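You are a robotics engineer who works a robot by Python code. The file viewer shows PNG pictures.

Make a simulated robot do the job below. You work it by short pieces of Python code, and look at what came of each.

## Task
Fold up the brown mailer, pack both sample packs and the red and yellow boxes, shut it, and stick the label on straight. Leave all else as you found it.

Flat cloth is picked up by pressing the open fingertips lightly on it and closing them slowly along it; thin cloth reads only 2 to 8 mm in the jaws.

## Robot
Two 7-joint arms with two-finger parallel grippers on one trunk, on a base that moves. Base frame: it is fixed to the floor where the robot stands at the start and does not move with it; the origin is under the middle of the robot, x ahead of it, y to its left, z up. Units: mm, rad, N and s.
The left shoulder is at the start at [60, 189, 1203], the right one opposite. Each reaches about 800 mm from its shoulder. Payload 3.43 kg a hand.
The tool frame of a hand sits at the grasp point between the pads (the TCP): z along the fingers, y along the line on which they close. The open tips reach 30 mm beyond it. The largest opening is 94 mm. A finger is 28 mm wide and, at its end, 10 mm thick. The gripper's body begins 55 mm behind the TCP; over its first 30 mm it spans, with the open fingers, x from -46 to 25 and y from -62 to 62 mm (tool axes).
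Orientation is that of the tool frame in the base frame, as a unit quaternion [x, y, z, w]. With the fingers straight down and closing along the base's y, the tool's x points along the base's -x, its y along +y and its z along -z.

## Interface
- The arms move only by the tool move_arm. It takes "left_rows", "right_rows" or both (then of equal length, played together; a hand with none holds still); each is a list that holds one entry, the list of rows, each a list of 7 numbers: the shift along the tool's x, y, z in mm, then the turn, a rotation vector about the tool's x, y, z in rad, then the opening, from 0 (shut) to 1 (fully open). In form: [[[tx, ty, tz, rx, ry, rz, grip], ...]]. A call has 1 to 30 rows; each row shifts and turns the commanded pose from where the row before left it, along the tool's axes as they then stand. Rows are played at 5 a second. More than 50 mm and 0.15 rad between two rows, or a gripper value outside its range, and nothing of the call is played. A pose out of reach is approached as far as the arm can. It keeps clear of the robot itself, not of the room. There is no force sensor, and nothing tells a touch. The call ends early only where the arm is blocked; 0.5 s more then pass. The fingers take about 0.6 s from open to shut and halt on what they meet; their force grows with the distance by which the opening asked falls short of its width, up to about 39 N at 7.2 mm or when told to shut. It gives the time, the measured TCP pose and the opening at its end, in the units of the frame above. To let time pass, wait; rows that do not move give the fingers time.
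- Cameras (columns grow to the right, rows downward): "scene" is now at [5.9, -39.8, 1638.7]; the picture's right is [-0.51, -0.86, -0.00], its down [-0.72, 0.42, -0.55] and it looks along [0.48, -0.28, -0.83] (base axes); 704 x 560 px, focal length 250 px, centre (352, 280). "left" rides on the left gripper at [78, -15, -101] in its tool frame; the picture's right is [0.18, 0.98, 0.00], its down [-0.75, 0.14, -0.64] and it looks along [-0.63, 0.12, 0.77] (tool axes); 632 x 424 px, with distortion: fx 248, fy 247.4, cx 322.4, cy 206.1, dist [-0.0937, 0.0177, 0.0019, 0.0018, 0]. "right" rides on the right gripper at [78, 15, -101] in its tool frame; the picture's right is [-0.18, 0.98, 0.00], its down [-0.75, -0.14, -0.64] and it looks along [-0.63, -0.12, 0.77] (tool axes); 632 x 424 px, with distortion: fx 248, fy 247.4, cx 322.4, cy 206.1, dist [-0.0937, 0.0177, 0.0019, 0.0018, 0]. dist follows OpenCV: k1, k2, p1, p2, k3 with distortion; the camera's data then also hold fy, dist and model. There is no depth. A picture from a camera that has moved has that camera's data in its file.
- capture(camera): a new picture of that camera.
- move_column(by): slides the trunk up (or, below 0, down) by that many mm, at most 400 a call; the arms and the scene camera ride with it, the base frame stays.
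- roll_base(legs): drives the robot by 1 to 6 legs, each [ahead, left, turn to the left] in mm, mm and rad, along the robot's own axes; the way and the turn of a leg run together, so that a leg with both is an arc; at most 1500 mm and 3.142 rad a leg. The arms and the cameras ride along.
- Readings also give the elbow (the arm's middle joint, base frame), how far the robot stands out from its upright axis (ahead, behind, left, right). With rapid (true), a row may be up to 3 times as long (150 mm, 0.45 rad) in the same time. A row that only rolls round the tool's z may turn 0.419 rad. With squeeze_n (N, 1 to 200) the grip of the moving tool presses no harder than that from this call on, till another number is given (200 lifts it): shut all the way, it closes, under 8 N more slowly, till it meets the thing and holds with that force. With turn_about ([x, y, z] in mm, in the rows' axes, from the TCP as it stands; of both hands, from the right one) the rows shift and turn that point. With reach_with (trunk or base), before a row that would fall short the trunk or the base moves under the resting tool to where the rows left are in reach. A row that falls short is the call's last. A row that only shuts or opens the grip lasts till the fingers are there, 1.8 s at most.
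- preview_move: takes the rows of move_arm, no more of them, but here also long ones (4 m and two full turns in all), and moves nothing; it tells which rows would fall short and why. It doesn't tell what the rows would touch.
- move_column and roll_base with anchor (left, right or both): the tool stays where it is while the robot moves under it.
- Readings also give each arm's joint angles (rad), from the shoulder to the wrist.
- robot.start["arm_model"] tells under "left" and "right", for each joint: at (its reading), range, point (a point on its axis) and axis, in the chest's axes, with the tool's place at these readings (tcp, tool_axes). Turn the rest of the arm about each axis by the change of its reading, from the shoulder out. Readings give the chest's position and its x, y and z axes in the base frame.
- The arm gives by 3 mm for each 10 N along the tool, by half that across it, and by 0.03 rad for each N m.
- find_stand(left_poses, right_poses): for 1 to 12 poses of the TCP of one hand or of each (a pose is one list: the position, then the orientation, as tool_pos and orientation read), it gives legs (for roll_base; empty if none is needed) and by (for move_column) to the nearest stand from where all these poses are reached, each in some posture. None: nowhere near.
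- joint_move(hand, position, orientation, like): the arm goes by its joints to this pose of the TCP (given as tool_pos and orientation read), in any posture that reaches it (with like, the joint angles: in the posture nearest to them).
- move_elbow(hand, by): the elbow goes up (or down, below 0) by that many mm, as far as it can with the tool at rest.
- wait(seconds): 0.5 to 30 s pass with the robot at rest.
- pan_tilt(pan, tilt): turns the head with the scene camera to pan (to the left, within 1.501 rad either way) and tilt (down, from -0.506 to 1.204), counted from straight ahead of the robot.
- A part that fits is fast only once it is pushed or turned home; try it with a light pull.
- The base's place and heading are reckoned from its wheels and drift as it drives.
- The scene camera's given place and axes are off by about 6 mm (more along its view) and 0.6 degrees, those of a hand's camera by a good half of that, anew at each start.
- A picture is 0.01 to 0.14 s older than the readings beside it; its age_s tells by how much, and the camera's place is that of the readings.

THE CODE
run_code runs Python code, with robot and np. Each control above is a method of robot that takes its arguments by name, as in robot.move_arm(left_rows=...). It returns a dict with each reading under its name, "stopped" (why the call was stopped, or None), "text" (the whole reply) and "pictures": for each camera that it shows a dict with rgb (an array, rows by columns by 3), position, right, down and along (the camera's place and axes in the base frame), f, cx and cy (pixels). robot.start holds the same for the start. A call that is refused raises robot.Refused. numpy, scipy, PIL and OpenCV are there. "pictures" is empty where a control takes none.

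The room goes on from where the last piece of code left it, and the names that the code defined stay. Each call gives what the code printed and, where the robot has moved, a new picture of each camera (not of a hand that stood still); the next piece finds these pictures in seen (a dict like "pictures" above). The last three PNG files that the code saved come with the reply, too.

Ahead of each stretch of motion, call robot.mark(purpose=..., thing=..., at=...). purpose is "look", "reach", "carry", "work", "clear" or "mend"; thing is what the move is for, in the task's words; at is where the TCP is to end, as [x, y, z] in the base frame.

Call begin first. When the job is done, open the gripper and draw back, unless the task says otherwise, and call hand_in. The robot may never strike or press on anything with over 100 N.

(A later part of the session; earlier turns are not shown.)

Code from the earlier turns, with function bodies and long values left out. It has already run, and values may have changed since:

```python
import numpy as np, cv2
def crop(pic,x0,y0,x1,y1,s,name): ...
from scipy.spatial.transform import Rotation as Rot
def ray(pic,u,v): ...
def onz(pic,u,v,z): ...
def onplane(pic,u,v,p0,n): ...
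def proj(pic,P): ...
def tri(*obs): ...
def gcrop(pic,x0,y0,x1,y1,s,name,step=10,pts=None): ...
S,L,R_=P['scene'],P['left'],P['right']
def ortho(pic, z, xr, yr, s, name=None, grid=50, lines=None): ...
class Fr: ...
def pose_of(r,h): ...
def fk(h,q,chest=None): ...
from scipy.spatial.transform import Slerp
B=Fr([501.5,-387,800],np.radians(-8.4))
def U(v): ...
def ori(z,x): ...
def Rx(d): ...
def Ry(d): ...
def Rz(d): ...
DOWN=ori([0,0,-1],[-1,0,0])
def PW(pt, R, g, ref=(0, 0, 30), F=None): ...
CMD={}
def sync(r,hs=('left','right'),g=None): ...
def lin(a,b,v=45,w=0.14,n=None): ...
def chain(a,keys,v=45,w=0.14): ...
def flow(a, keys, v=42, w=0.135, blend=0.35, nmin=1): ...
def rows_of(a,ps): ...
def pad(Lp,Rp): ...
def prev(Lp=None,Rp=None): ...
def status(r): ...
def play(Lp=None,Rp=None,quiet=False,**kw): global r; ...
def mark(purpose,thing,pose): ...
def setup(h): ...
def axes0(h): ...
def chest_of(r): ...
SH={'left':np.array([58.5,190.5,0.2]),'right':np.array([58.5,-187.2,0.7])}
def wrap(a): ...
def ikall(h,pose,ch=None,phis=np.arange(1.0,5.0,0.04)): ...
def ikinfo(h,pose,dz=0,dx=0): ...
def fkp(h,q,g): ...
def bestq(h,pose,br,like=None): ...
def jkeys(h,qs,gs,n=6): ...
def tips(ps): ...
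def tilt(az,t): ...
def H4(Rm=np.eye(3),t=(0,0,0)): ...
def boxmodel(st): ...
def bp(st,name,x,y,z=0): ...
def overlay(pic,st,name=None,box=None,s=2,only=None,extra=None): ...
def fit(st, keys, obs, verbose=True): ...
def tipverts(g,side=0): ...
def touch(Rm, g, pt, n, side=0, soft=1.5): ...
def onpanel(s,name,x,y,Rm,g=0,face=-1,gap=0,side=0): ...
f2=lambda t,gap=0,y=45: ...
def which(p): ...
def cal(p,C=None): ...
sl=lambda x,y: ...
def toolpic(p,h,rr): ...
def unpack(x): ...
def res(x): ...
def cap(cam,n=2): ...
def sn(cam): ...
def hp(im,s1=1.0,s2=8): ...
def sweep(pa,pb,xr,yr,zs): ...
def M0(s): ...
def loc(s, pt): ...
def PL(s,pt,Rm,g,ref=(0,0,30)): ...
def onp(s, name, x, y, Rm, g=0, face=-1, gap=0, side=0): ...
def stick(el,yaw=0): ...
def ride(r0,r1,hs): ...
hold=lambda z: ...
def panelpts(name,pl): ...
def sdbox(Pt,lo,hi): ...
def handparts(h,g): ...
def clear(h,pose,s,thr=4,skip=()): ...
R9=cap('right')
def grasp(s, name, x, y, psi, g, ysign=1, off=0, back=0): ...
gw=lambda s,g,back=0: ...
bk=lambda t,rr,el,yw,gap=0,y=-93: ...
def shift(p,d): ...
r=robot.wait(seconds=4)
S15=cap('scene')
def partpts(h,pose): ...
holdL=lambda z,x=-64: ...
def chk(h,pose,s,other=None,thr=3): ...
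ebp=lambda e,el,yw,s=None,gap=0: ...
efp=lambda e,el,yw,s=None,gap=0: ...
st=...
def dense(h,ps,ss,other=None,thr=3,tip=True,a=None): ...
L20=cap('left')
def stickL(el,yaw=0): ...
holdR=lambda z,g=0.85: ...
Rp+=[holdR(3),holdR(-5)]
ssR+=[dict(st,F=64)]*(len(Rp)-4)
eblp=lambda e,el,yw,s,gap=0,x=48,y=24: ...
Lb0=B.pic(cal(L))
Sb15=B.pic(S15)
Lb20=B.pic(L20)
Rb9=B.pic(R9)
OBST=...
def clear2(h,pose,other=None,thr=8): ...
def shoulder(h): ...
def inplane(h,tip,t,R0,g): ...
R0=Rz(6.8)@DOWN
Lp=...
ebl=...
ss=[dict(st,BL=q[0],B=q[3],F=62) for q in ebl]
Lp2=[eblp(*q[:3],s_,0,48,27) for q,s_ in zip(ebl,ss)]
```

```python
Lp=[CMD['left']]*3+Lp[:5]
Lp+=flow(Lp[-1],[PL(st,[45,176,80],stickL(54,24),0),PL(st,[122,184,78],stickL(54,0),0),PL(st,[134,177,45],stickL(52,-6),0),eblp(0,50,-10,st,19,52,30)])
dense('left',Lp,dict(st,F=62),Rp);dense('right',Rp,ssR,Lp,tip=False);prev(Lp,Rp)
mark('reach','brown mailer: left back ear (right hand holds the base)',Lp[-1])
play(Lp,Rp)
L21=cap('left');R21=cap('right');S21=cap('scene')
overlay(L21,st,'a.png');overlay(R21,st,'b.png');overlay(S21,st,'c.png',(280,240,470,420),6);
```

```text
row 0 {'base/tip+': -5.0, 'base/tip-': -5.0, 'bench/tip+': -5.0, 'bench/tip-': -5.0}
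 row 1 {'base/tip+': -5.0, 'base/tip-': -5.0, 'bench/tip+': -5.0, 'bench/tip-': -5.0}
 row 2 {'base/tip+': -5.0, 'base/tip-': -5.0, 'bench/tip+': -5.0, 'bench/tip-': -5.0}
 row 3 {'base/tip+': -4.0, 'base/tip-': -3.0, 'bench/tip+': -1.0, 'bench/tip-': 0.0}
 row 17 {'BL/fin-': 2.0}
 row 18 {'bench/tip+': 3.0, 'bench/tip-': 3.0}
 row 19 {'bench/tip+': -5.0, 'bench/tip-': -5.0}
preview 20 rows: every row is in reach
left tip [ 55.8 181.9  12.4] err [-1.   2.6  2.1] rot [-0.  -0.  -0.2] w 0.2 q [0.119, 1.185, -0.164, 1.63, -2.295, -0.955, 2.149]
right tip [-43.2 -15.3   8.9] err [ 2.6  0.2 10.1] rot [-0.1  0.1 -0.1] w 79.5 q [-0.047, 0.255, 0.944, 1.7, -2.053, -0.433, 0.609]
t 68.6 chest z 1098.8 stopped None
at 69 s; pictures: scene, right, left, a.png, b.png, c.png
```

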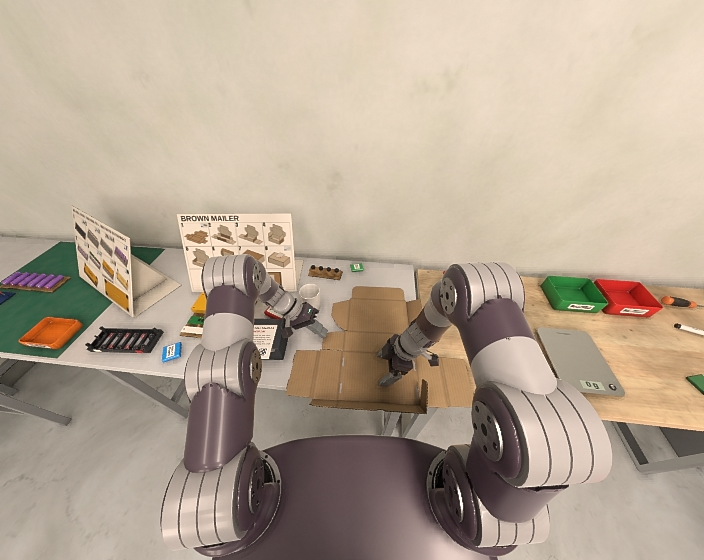

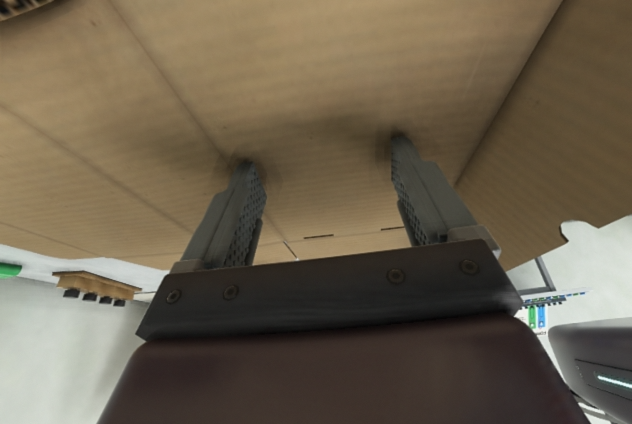

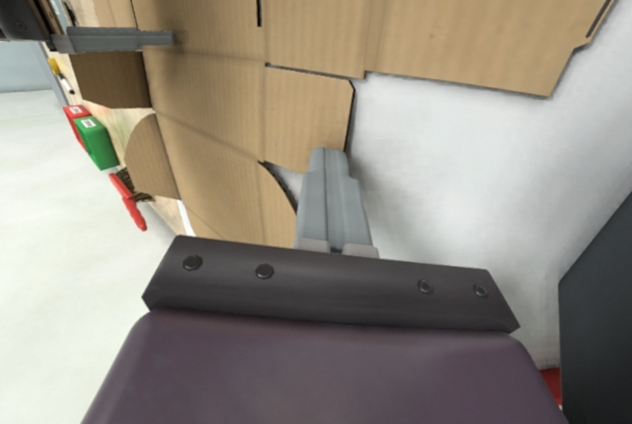

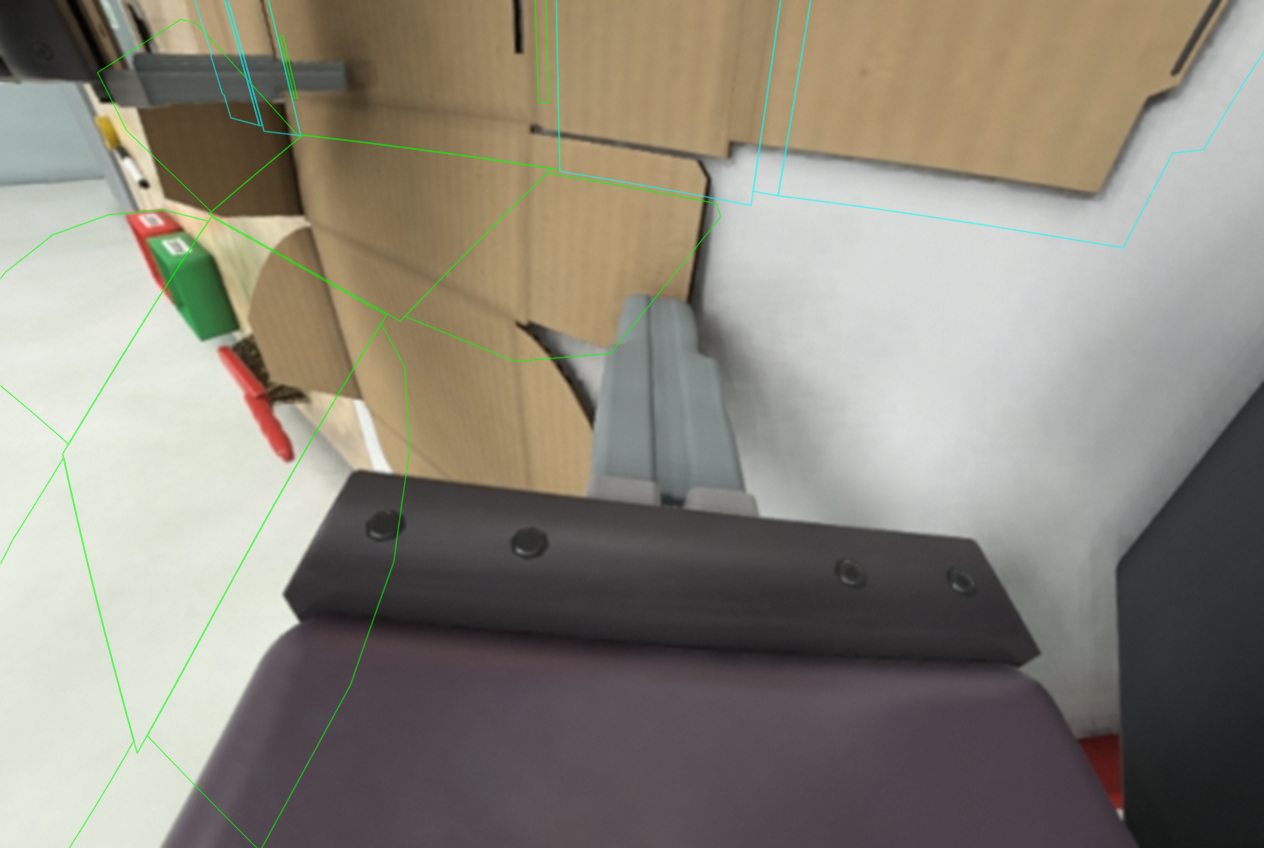

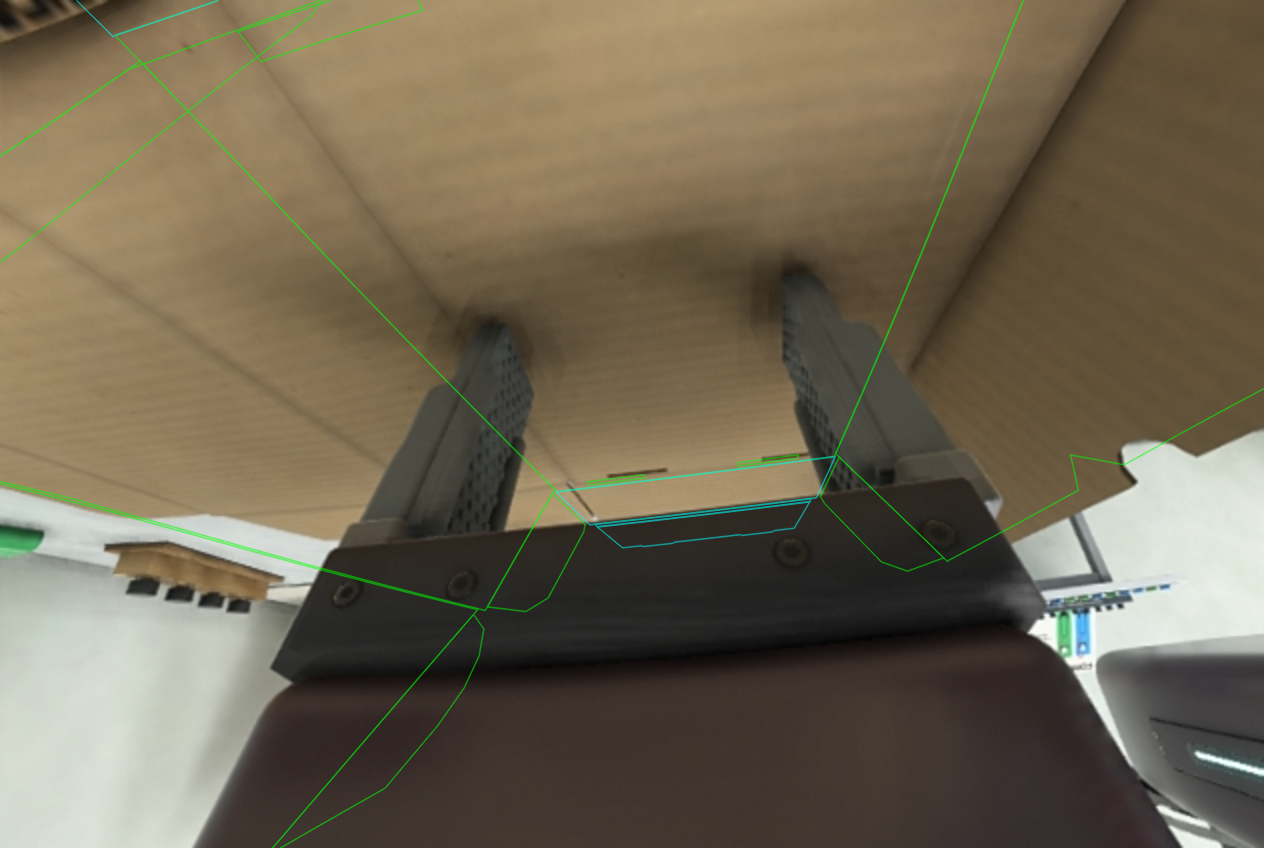

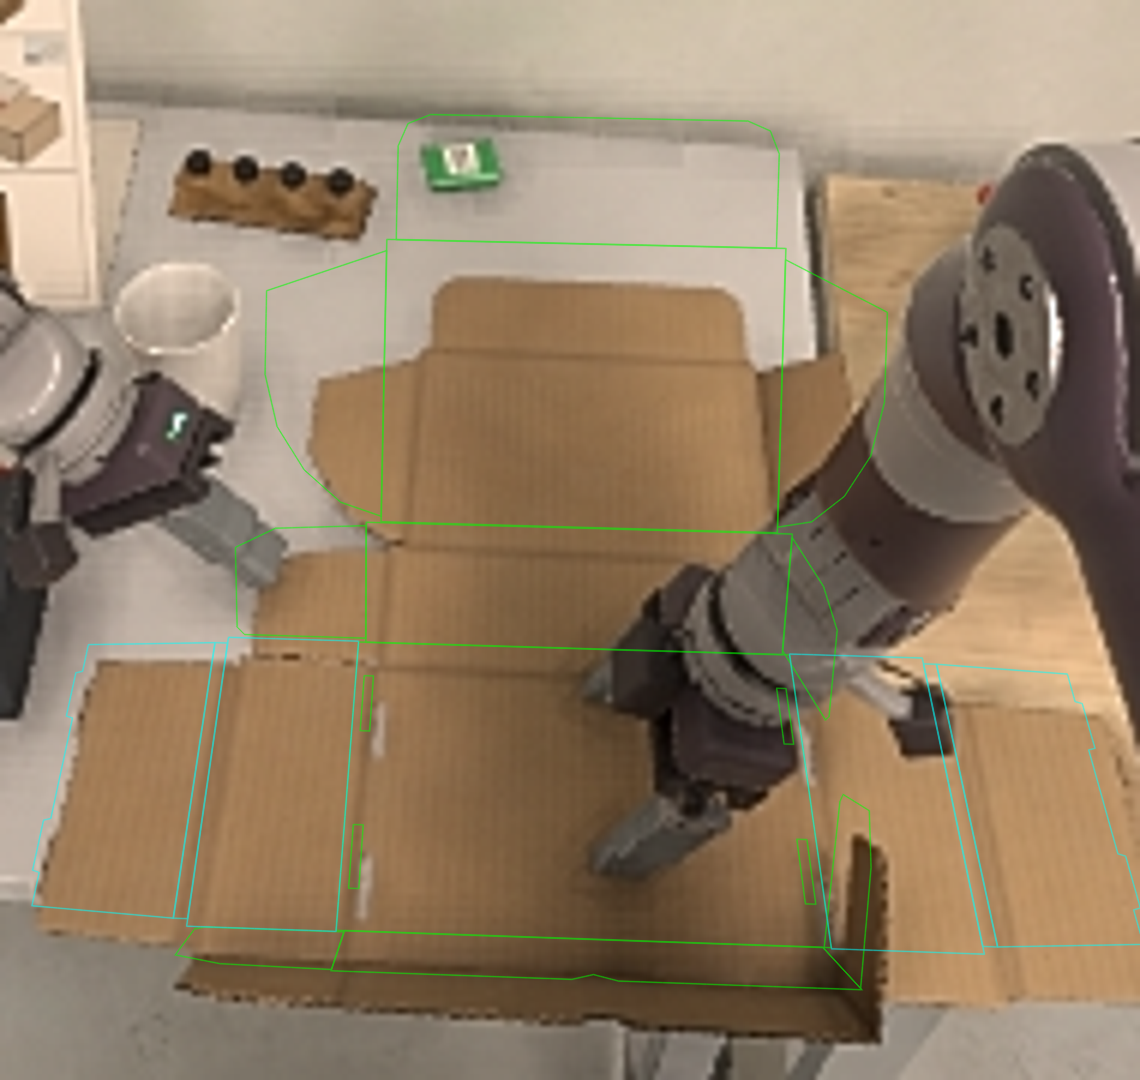

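```python
st=fit(dict(st,x=-65,y=-5,B=0,D=0,BL=0),['x','y','yaw','F','FR'],[(L21,*sl(56.5,111),(259.5,26)),(L21,'IL',(69.5,-70,1.5),(550,96)),(L21,'OL',(72,-77,1.5),(364.5,78.5)),(L21,'B',(72,114,1.5),(263,162)),(R21,*sl(56.5,111),(304,237.5)),(R21,*sl(25,111),(333,234.5)),(R21,*sl(-25,111),(381,229.5)),(S21,*sl(-41,111),(340.3,387.5)),(S21,*sl(41,111),(342.7,361.3)),(S21,'D',(152,-106,1.5),(404.5,300.3)),(S21,'FL',(71,55,0),(309,404)),(S21,'F',(72,114,0),(426,413)),(S21,'FR',(71,-55,0),(423,379)),(R21,'F',(63,0,0),(561,228))])
print(Rz(-st['yaw'])@(tips([CMD['left'],CMD['right']])-[st['x'],st['y'],0]).T)
Lp=[PL(st,p_,stickL(52,-6),0) for p_ in[(119,181,22),(116,185,36),(111,193,50),(108,206,64),(112,214,72)]]
dense('left',Lp[-2:],dict(st,B=50,D=-10),CMD['right'],a=Lp[-3]);prev(Lp,None)
overlay(L21,st,'a.png');overlay(S21,st,'c.png',(280,240,470,420),6);
```

```text
{'x': -64.4, 'y': -3.3, 'yaw': 3.2, 'F': 62.4, 'FR': 89.5} res [ 2.1  1.  -1.4 -0.1 -1.  -0.7  5.7 -2.1  0.2  1.3  0.8  1.   0.9  0.4 -0.6 -0.8 -0.3 -0.9  0.6 -0.  -0.2 -2.7 -1.1 -1.9 -0.1  1.2  0.3 -1.2]
[[131.4  17.9]
 [175.6 -13.2]
 [ 10.4  -1.3]]
preview 5 rows: every row is in reach
at 69 s; pictures: scene, a.png, c.png
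```

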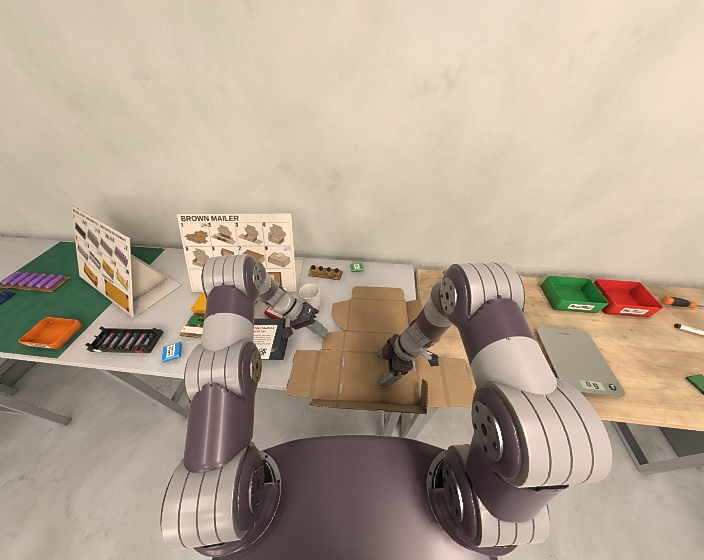

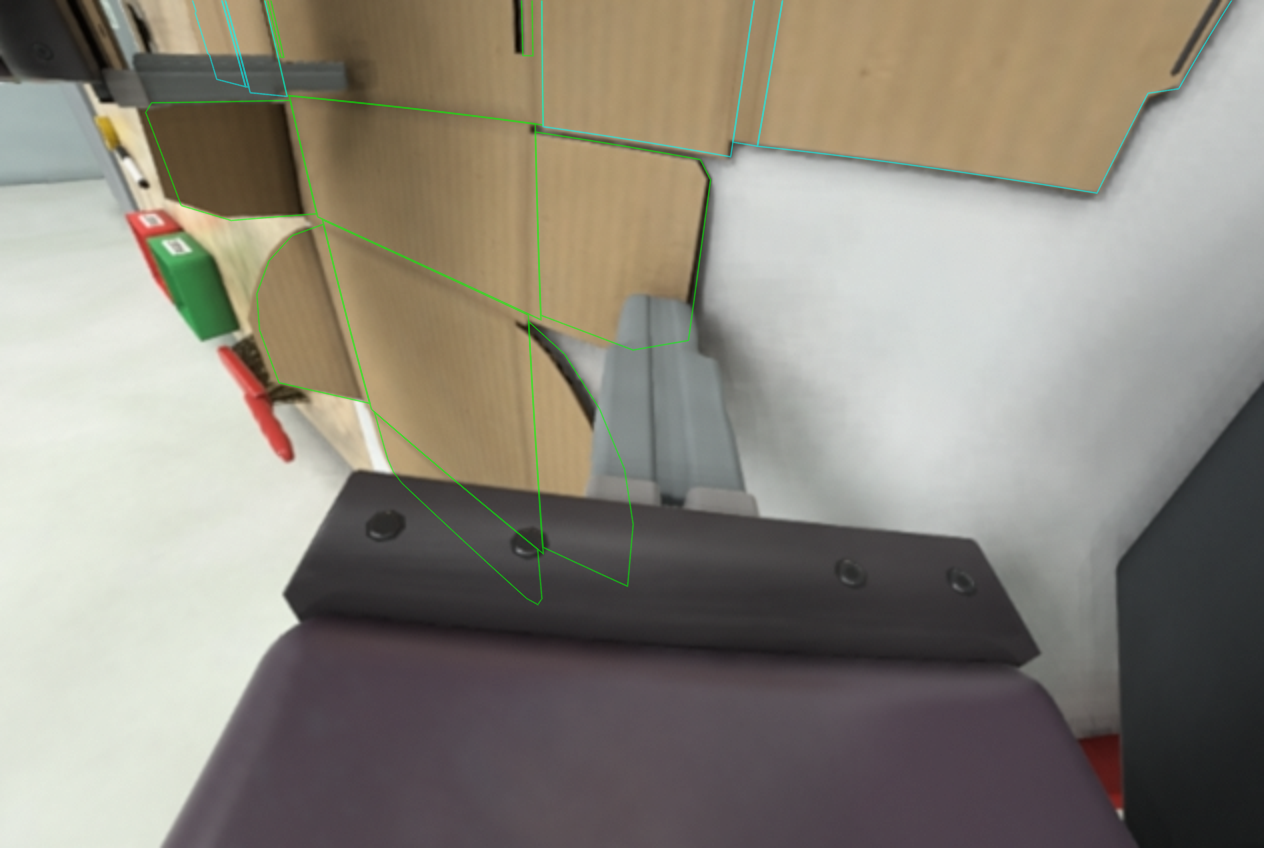

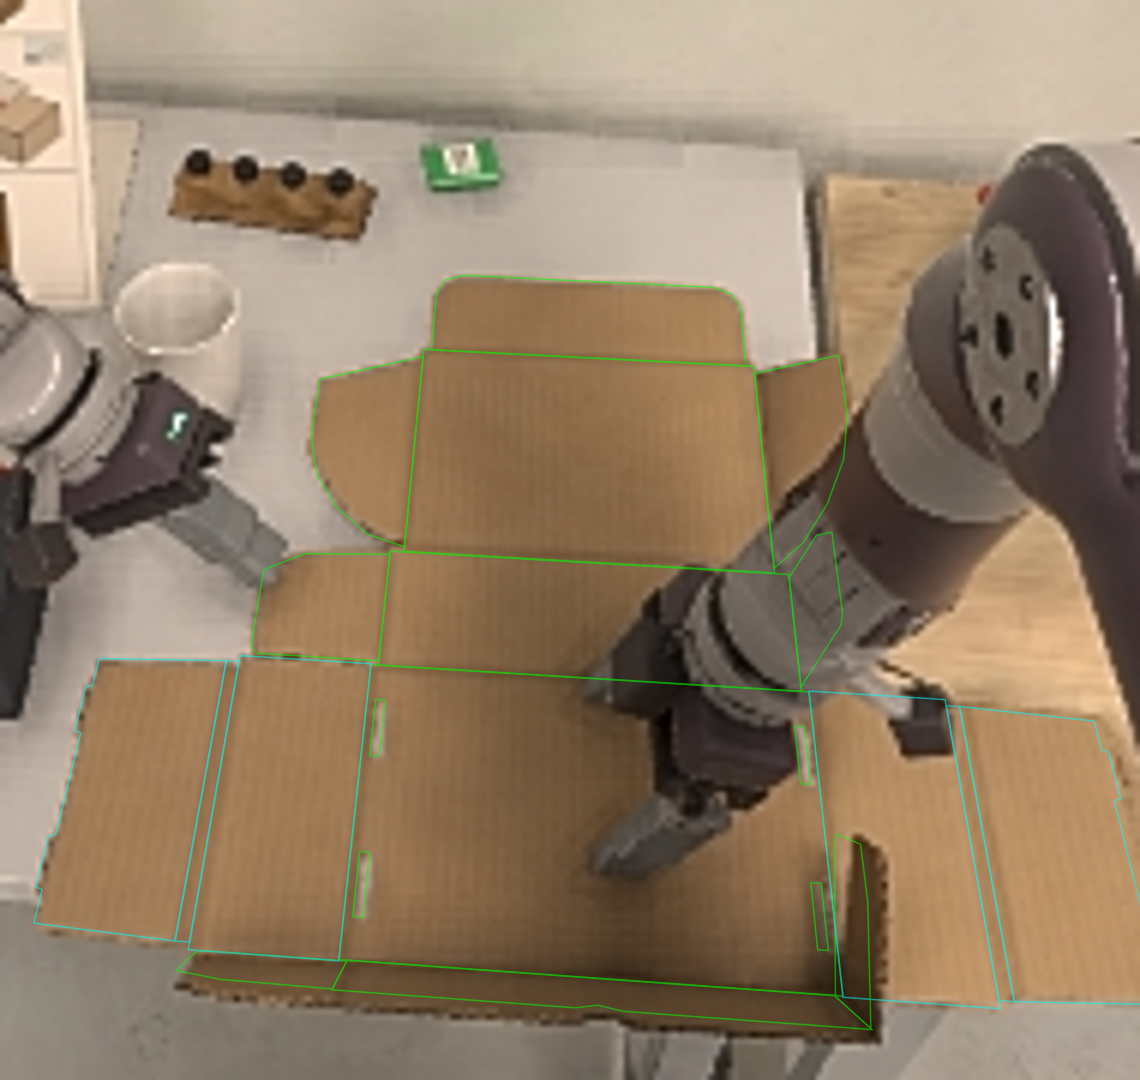

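```python
Lp=[PL(st,p_,stickL(52,-6),0) for p_ in[(128,178,26),(122,183,42),(116,192,56),(114,204,66)]]
mark('mend','brown mailer: let the back wall rise again',Lp[-1])
play(Lp,None)
L22=cap('left');R22=cap('right');S22=cap('scene')
overlay(L22,dict(st,B=30),'a.png');overlay(S22,dict(st,B=30),'c.png',(280,240,470,420),6);
```

```text
left tip [ 37.9 208.2  66.1] err [-0.2  1.5  0.1] rot [-0.1 -0.3 -0.1] w 0.2 q [0.175, 0.998, -0.166, 1.777, -2.353, -0.96, 2.187]
right tip [-43.3 -15.2   8.9] err [ 2.6  0.3 10.1] rot [-0.2  0.1 -0.1] w 79.5 q [-0.047, 0.255, 0.941, 1.702, -2.054, -0.433, 0.611]
t 70.6 chest z 1098.3 stopped None
at 71 s; pictures: scene, left, a.png, c.png
```

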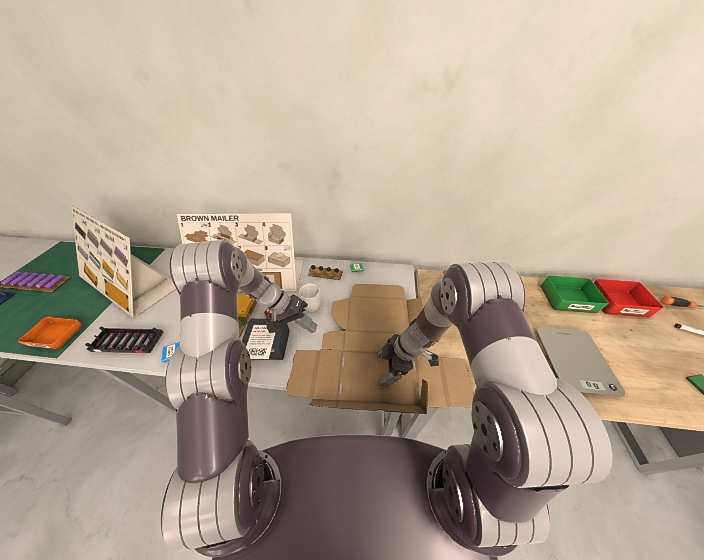

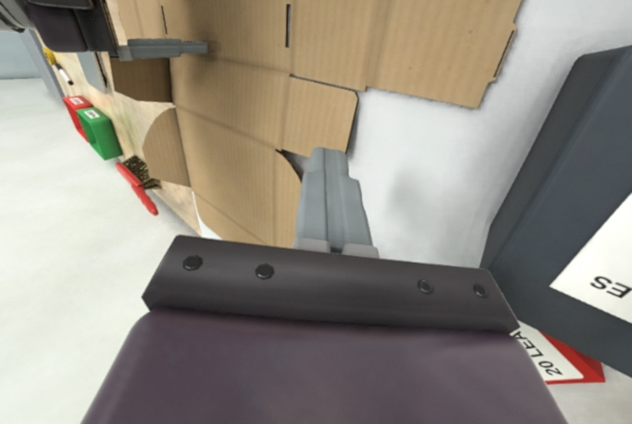

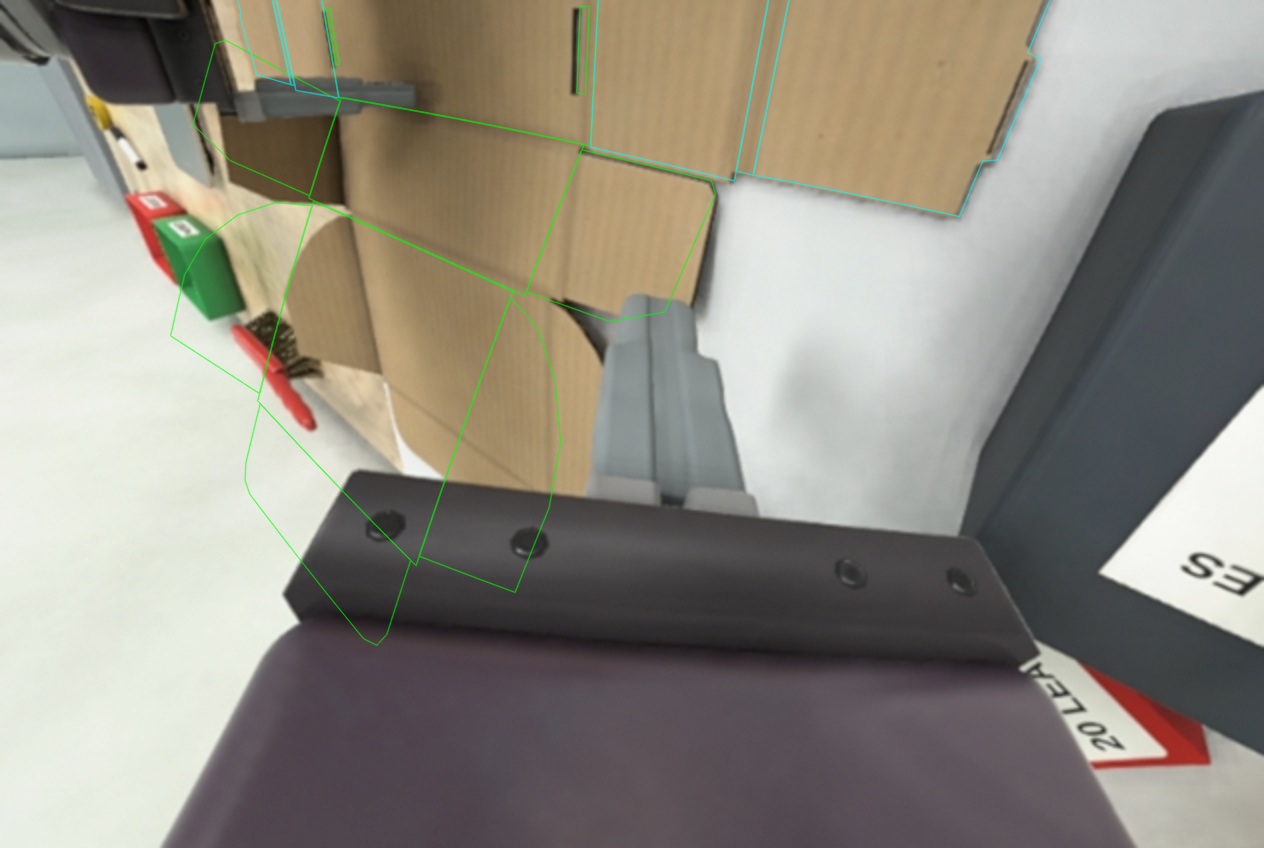

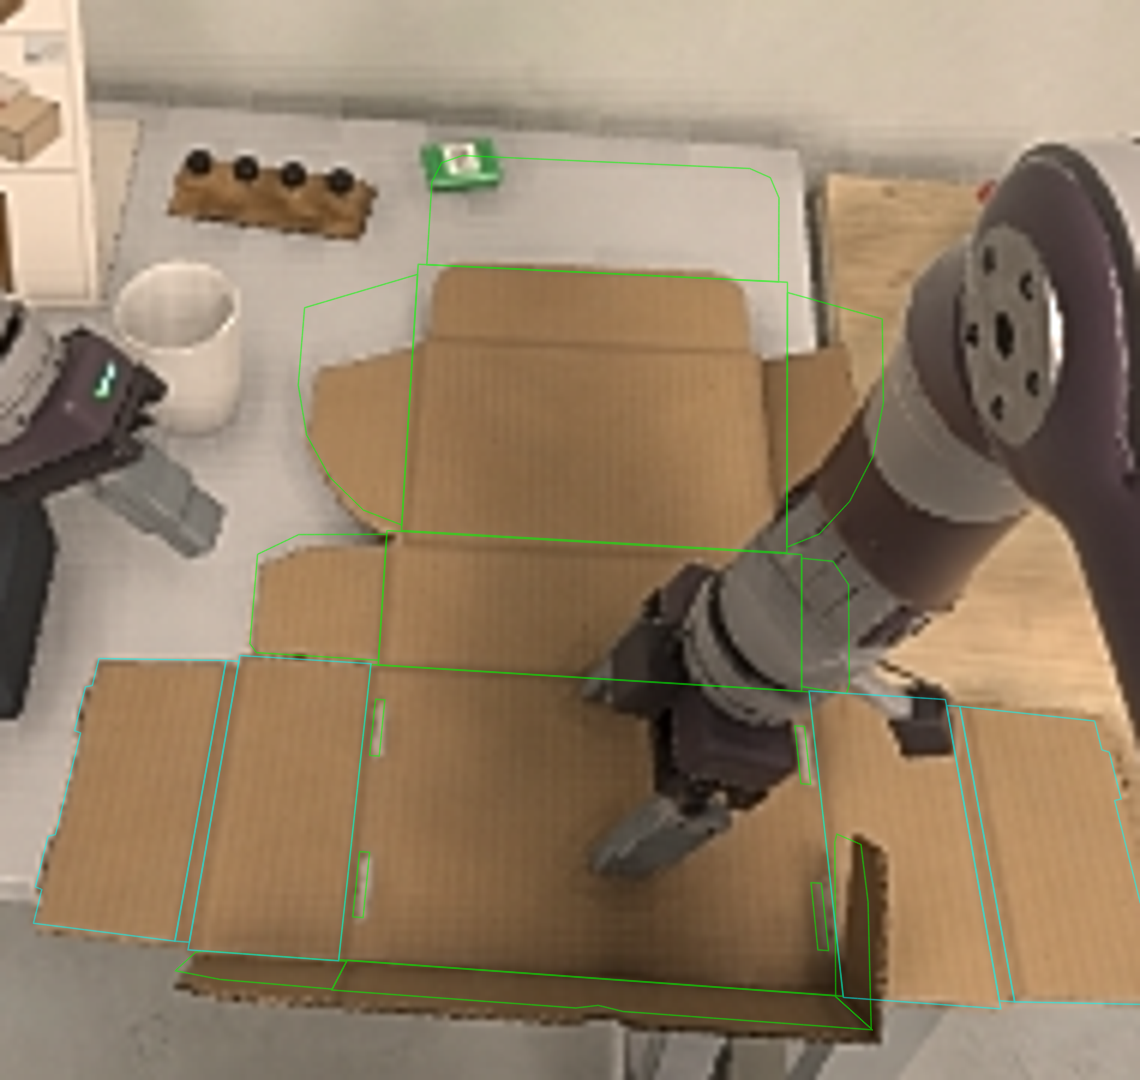

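```python
st.update(B=7,D=-3,F=57,FR=84,BL=0,FL=0)
RHL=Rz(-90)@Ry(-14)@DOWN
sd=lambda x,z,g=1:PL(st,[x,62,z],RHL,g,(10,0,30))
Sl=Slerp([0,1],Rot.from_matrix([stickL(52,-6),RHL]))
Lp=flow(CMD['left'],[PL(st,[40,170,100],Sl(0.35).as_matrix(),0.4),PL(st,[-62,85,100],Sl(0.9).as_matrix(),0.9),sd(-84,84),sd(-84,40)])
n0=len(Lp)
Lp+=[sd(-70,32),sd(-52,24),sd(-38,14),sd(-33,4),sd(-33,-7)]
ss=[st]*n0+[dict(st,F=f) for f in(58,72,84,88,88)]
dense('left',Lp,ss,CMD['right']);prev(Lp,None);print(len(Lp))
overlay(S22,st,'c.png',(280,300,470,420),6);overlay(R22,st,'b.png');
```

```text
row 13 {'F/tip-': 1.0, 'F/fin-': 1.0}
 row 14 {'F/tip-': 0.0, 'F/fin-': -1.0}
 row 15 {'F/fin-': -1.0, 'F/tip-': 2.0}
 row 16 {'F/tip-': 1.0, 'F/fin-': -1.0, 'base/tip+': 1.0, 'base/tip-': 3.0}
 row 17 {'base/tip+': -6.0, 'base/tip-': 2.0, 'F/tip-': 1.0, 'F/fin-': -1.0, 'bench/tip+': -7.0, 'F/body': -2.0}
preview 18 rows: every row is in reach
18
at 71 s; pictures: scene, c.png, b.png
```

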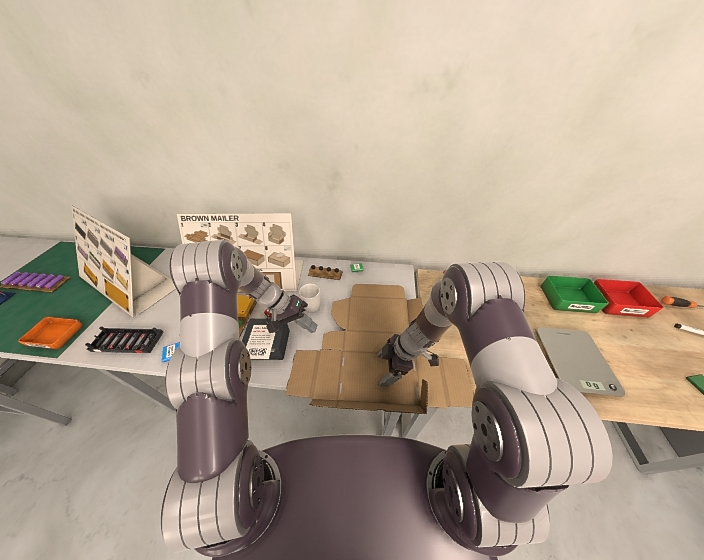

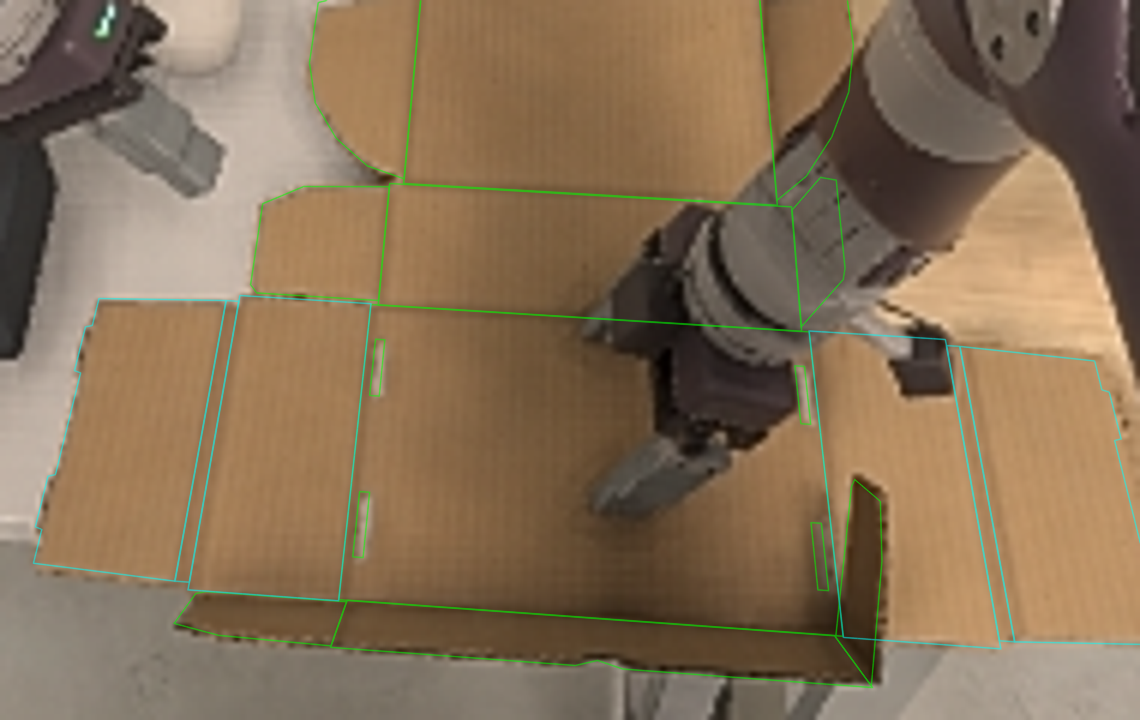

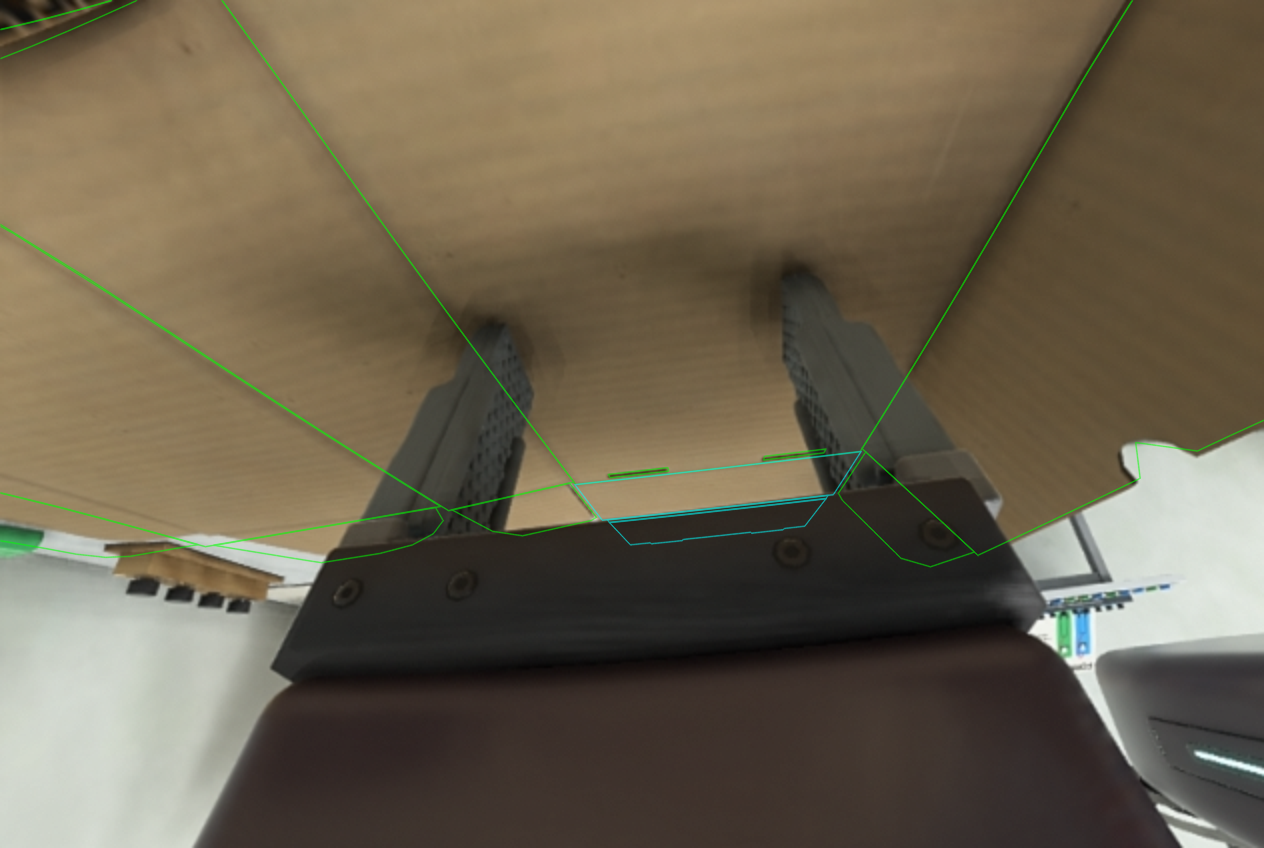

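```python
mark('work','brown mailer: front wall upright, base pinned',Lp[-1])
play(Lp,None)
L23=cap('left');R23=cap('right');S23=cap('scene')
s_=dict(st,F=88)
overlay(L23,s_,'a.png');overlay(R23,s_,'b.png');overlay(S23,s_,'c.png',(280,260,470,420),6);
```

```text
left tip [-102.    46.4    5.2] err [-2.6 -0.7  9.8] rot [ 0.  -1.6  0. ] w 92.0 q [-0.538, 0.464, 0.56, 1.99, -1.543, -0.208, 0.452]
right tip [-43.1 -15.3   9. ] err [ 2.6  0.2 10.2] rot [-0.1 -0.1 -0.1] w 79.5 q [-0.047, 0.264, 0.939, 1.695, -2.056, -0.435, 0.613]
t 74.7 chest z 1100.3 stopped None
at 75 s; pictures: scene, left, a.png, b.png, c.png
```

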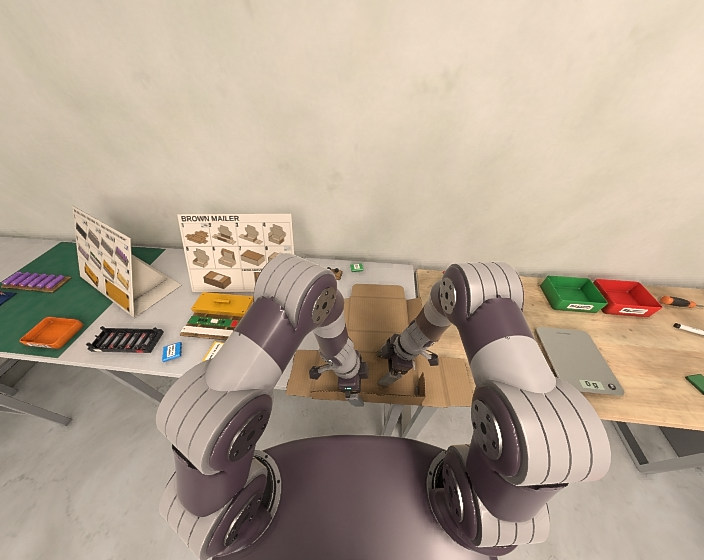

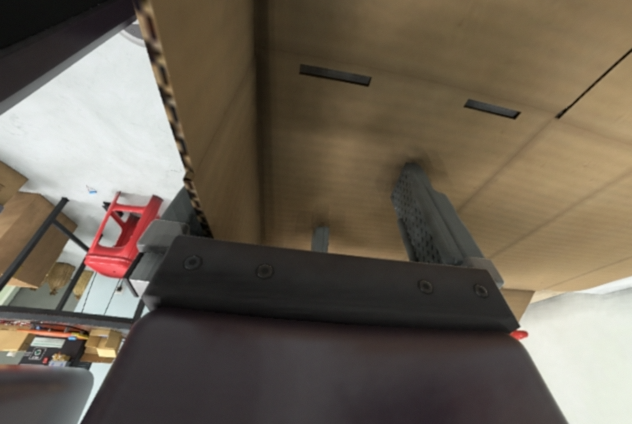

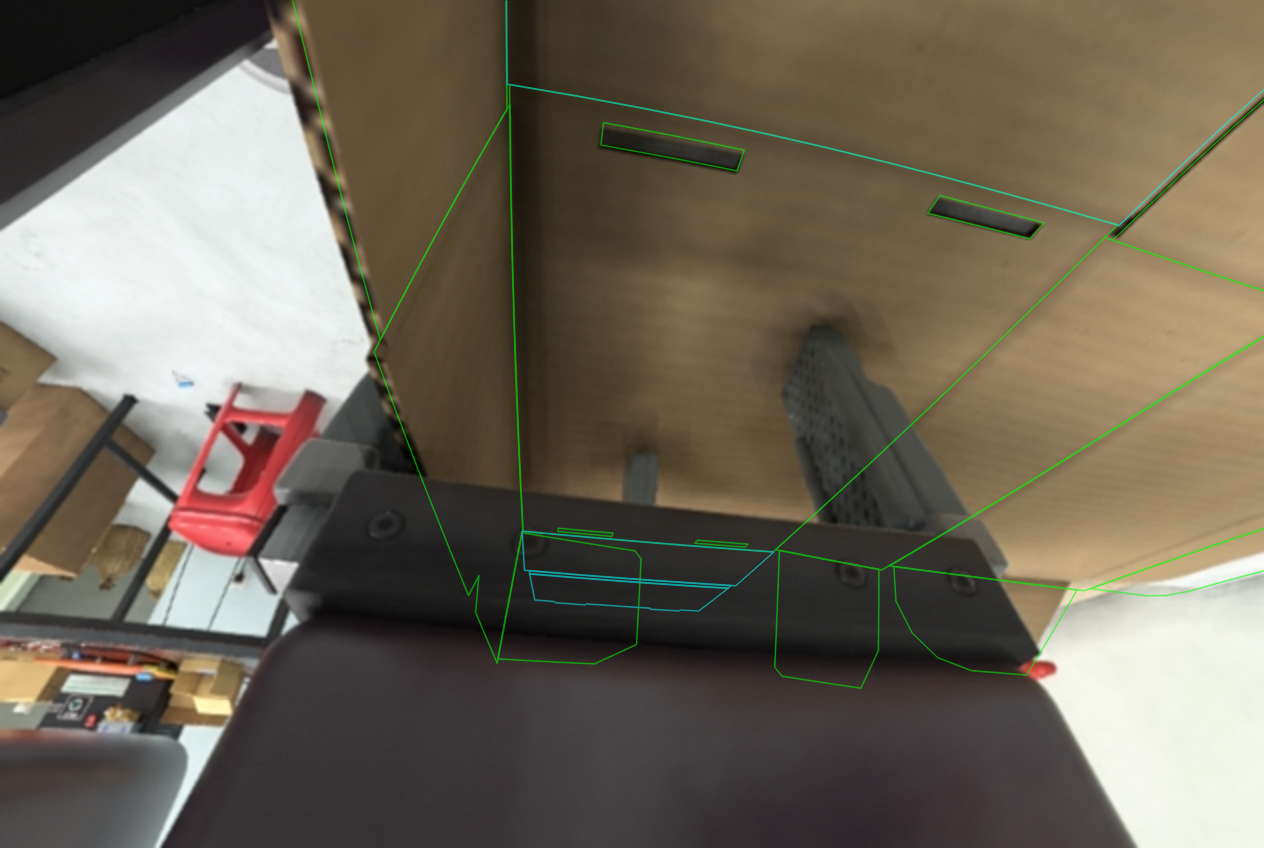

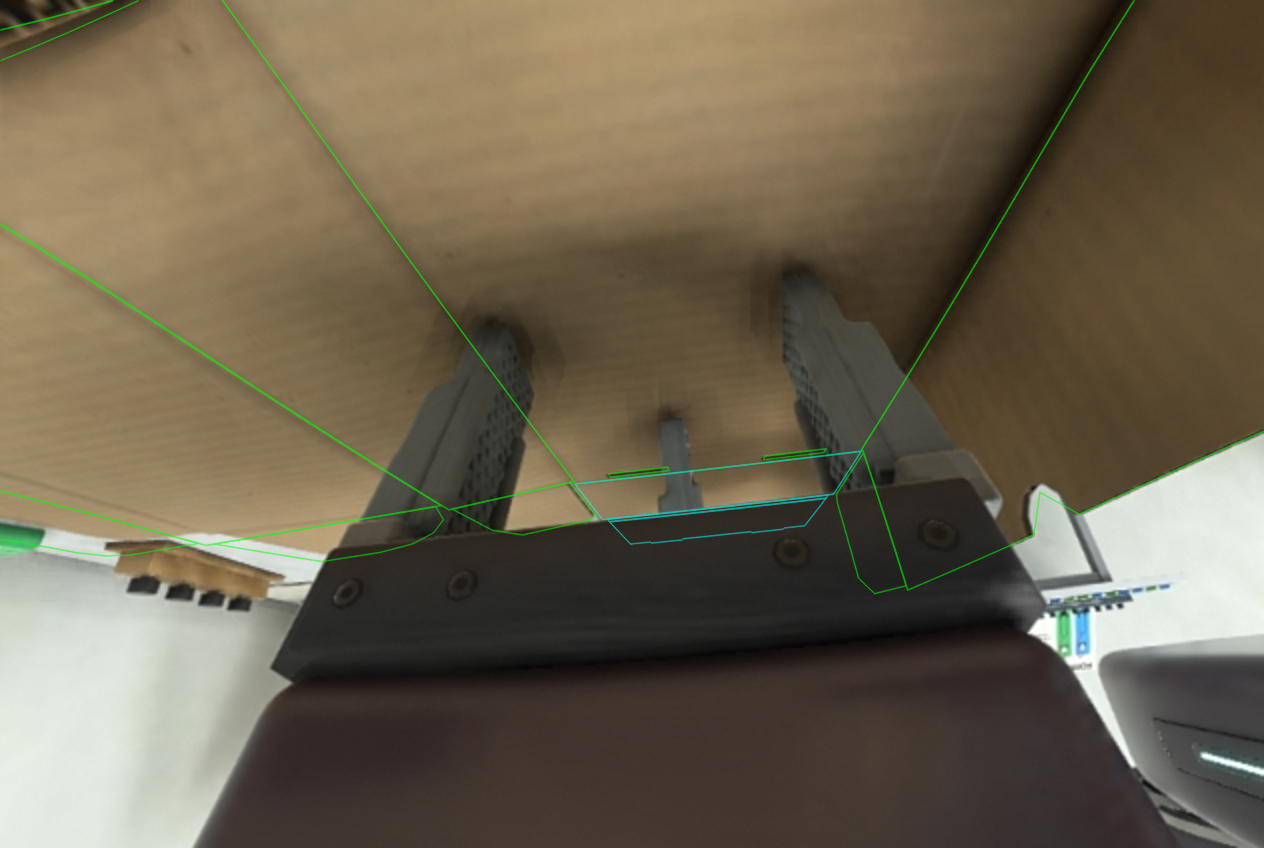

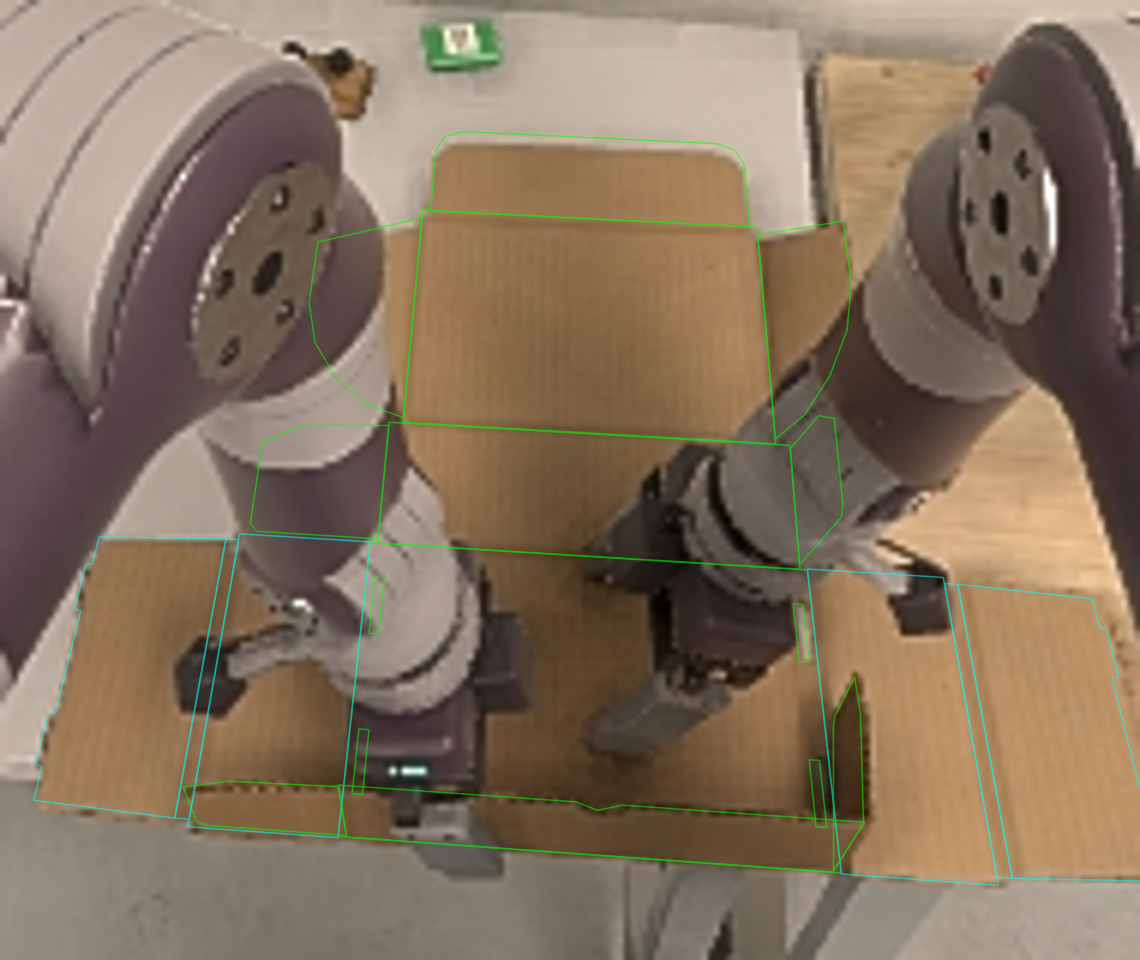

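```python
import inspect
ps_=cap('scene',4);pl_=cap('left',3);pr_=cap('right',3)
s0=dict(st,F=88)
overlay(ps_,s0,'a.png',(150,120,560,480),2.6)
overlay(pl_,s0,'b.png',(0,0,632,424),1.7)
overlay(pr_,s0,'c.png',(0,0,632,424),1.7)
for h in ('left','right'):
    print(h, B.b(CMD[h][0]), CMD[h][2]); print(np.round(B.R.T@CMD[h][1],2))
print(r['text'])
```

```text
left [-100.7   54.3   24.5] 1
[[-0.1  1.   0. ]
 [ 1.   0.1 -0.2]
 [-0.2  0.  -1. ]]
right [-44.8 -26.6  26.6] 0.85
[[ 0.1 -1.  -0. ]
 [-0.9 -0.1  0.4]
 [-0.4  0.  -0.9]]
time: 74.7
left_tool_pos: [407.2, -318.9, 834.3]
left_orientation: [0.734, 0.668, -0.081, 0.093]
left_width: 92.0
left_joint angles: [-0.538, 0.464, 0.56, 1.99, -1.543, -0.208, 0.452]
left_elbow: [352.5, -230.1, 1294.8]
right_tool_pos: [455.9, -407.0, 836.8]
right_orientation: [-0.674, 0.714, 0.13, 0.139]
right_width: 79.5
right_joint angles: [-0.047, 0.264, 0.939, 1.695, -2.056, -0.435, 0.613]
right_elbow: [354.0, -487.1, 1278.3]
left joints allow a turn about the tool's z of: [4.538, -2.967]
trunk travel left (down, up): [-676.0, 314.0]
robot x, y, heading: [97.6, -299.8, -0.026]
stands out: [417.0, 251.0, 279.0, 257.0]
chest position: [94.8, -298.7, 1100.3]
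chest axes: [[0.9997, -0.0248, 0.0023], [0.0248, 0.9997, -0.0003], [-0.0023, 0.0004, 1.0]]
head pan, tilt: [-0.002, 0.799]
at 75 s; pictures: a.png, b.png, c.png
```

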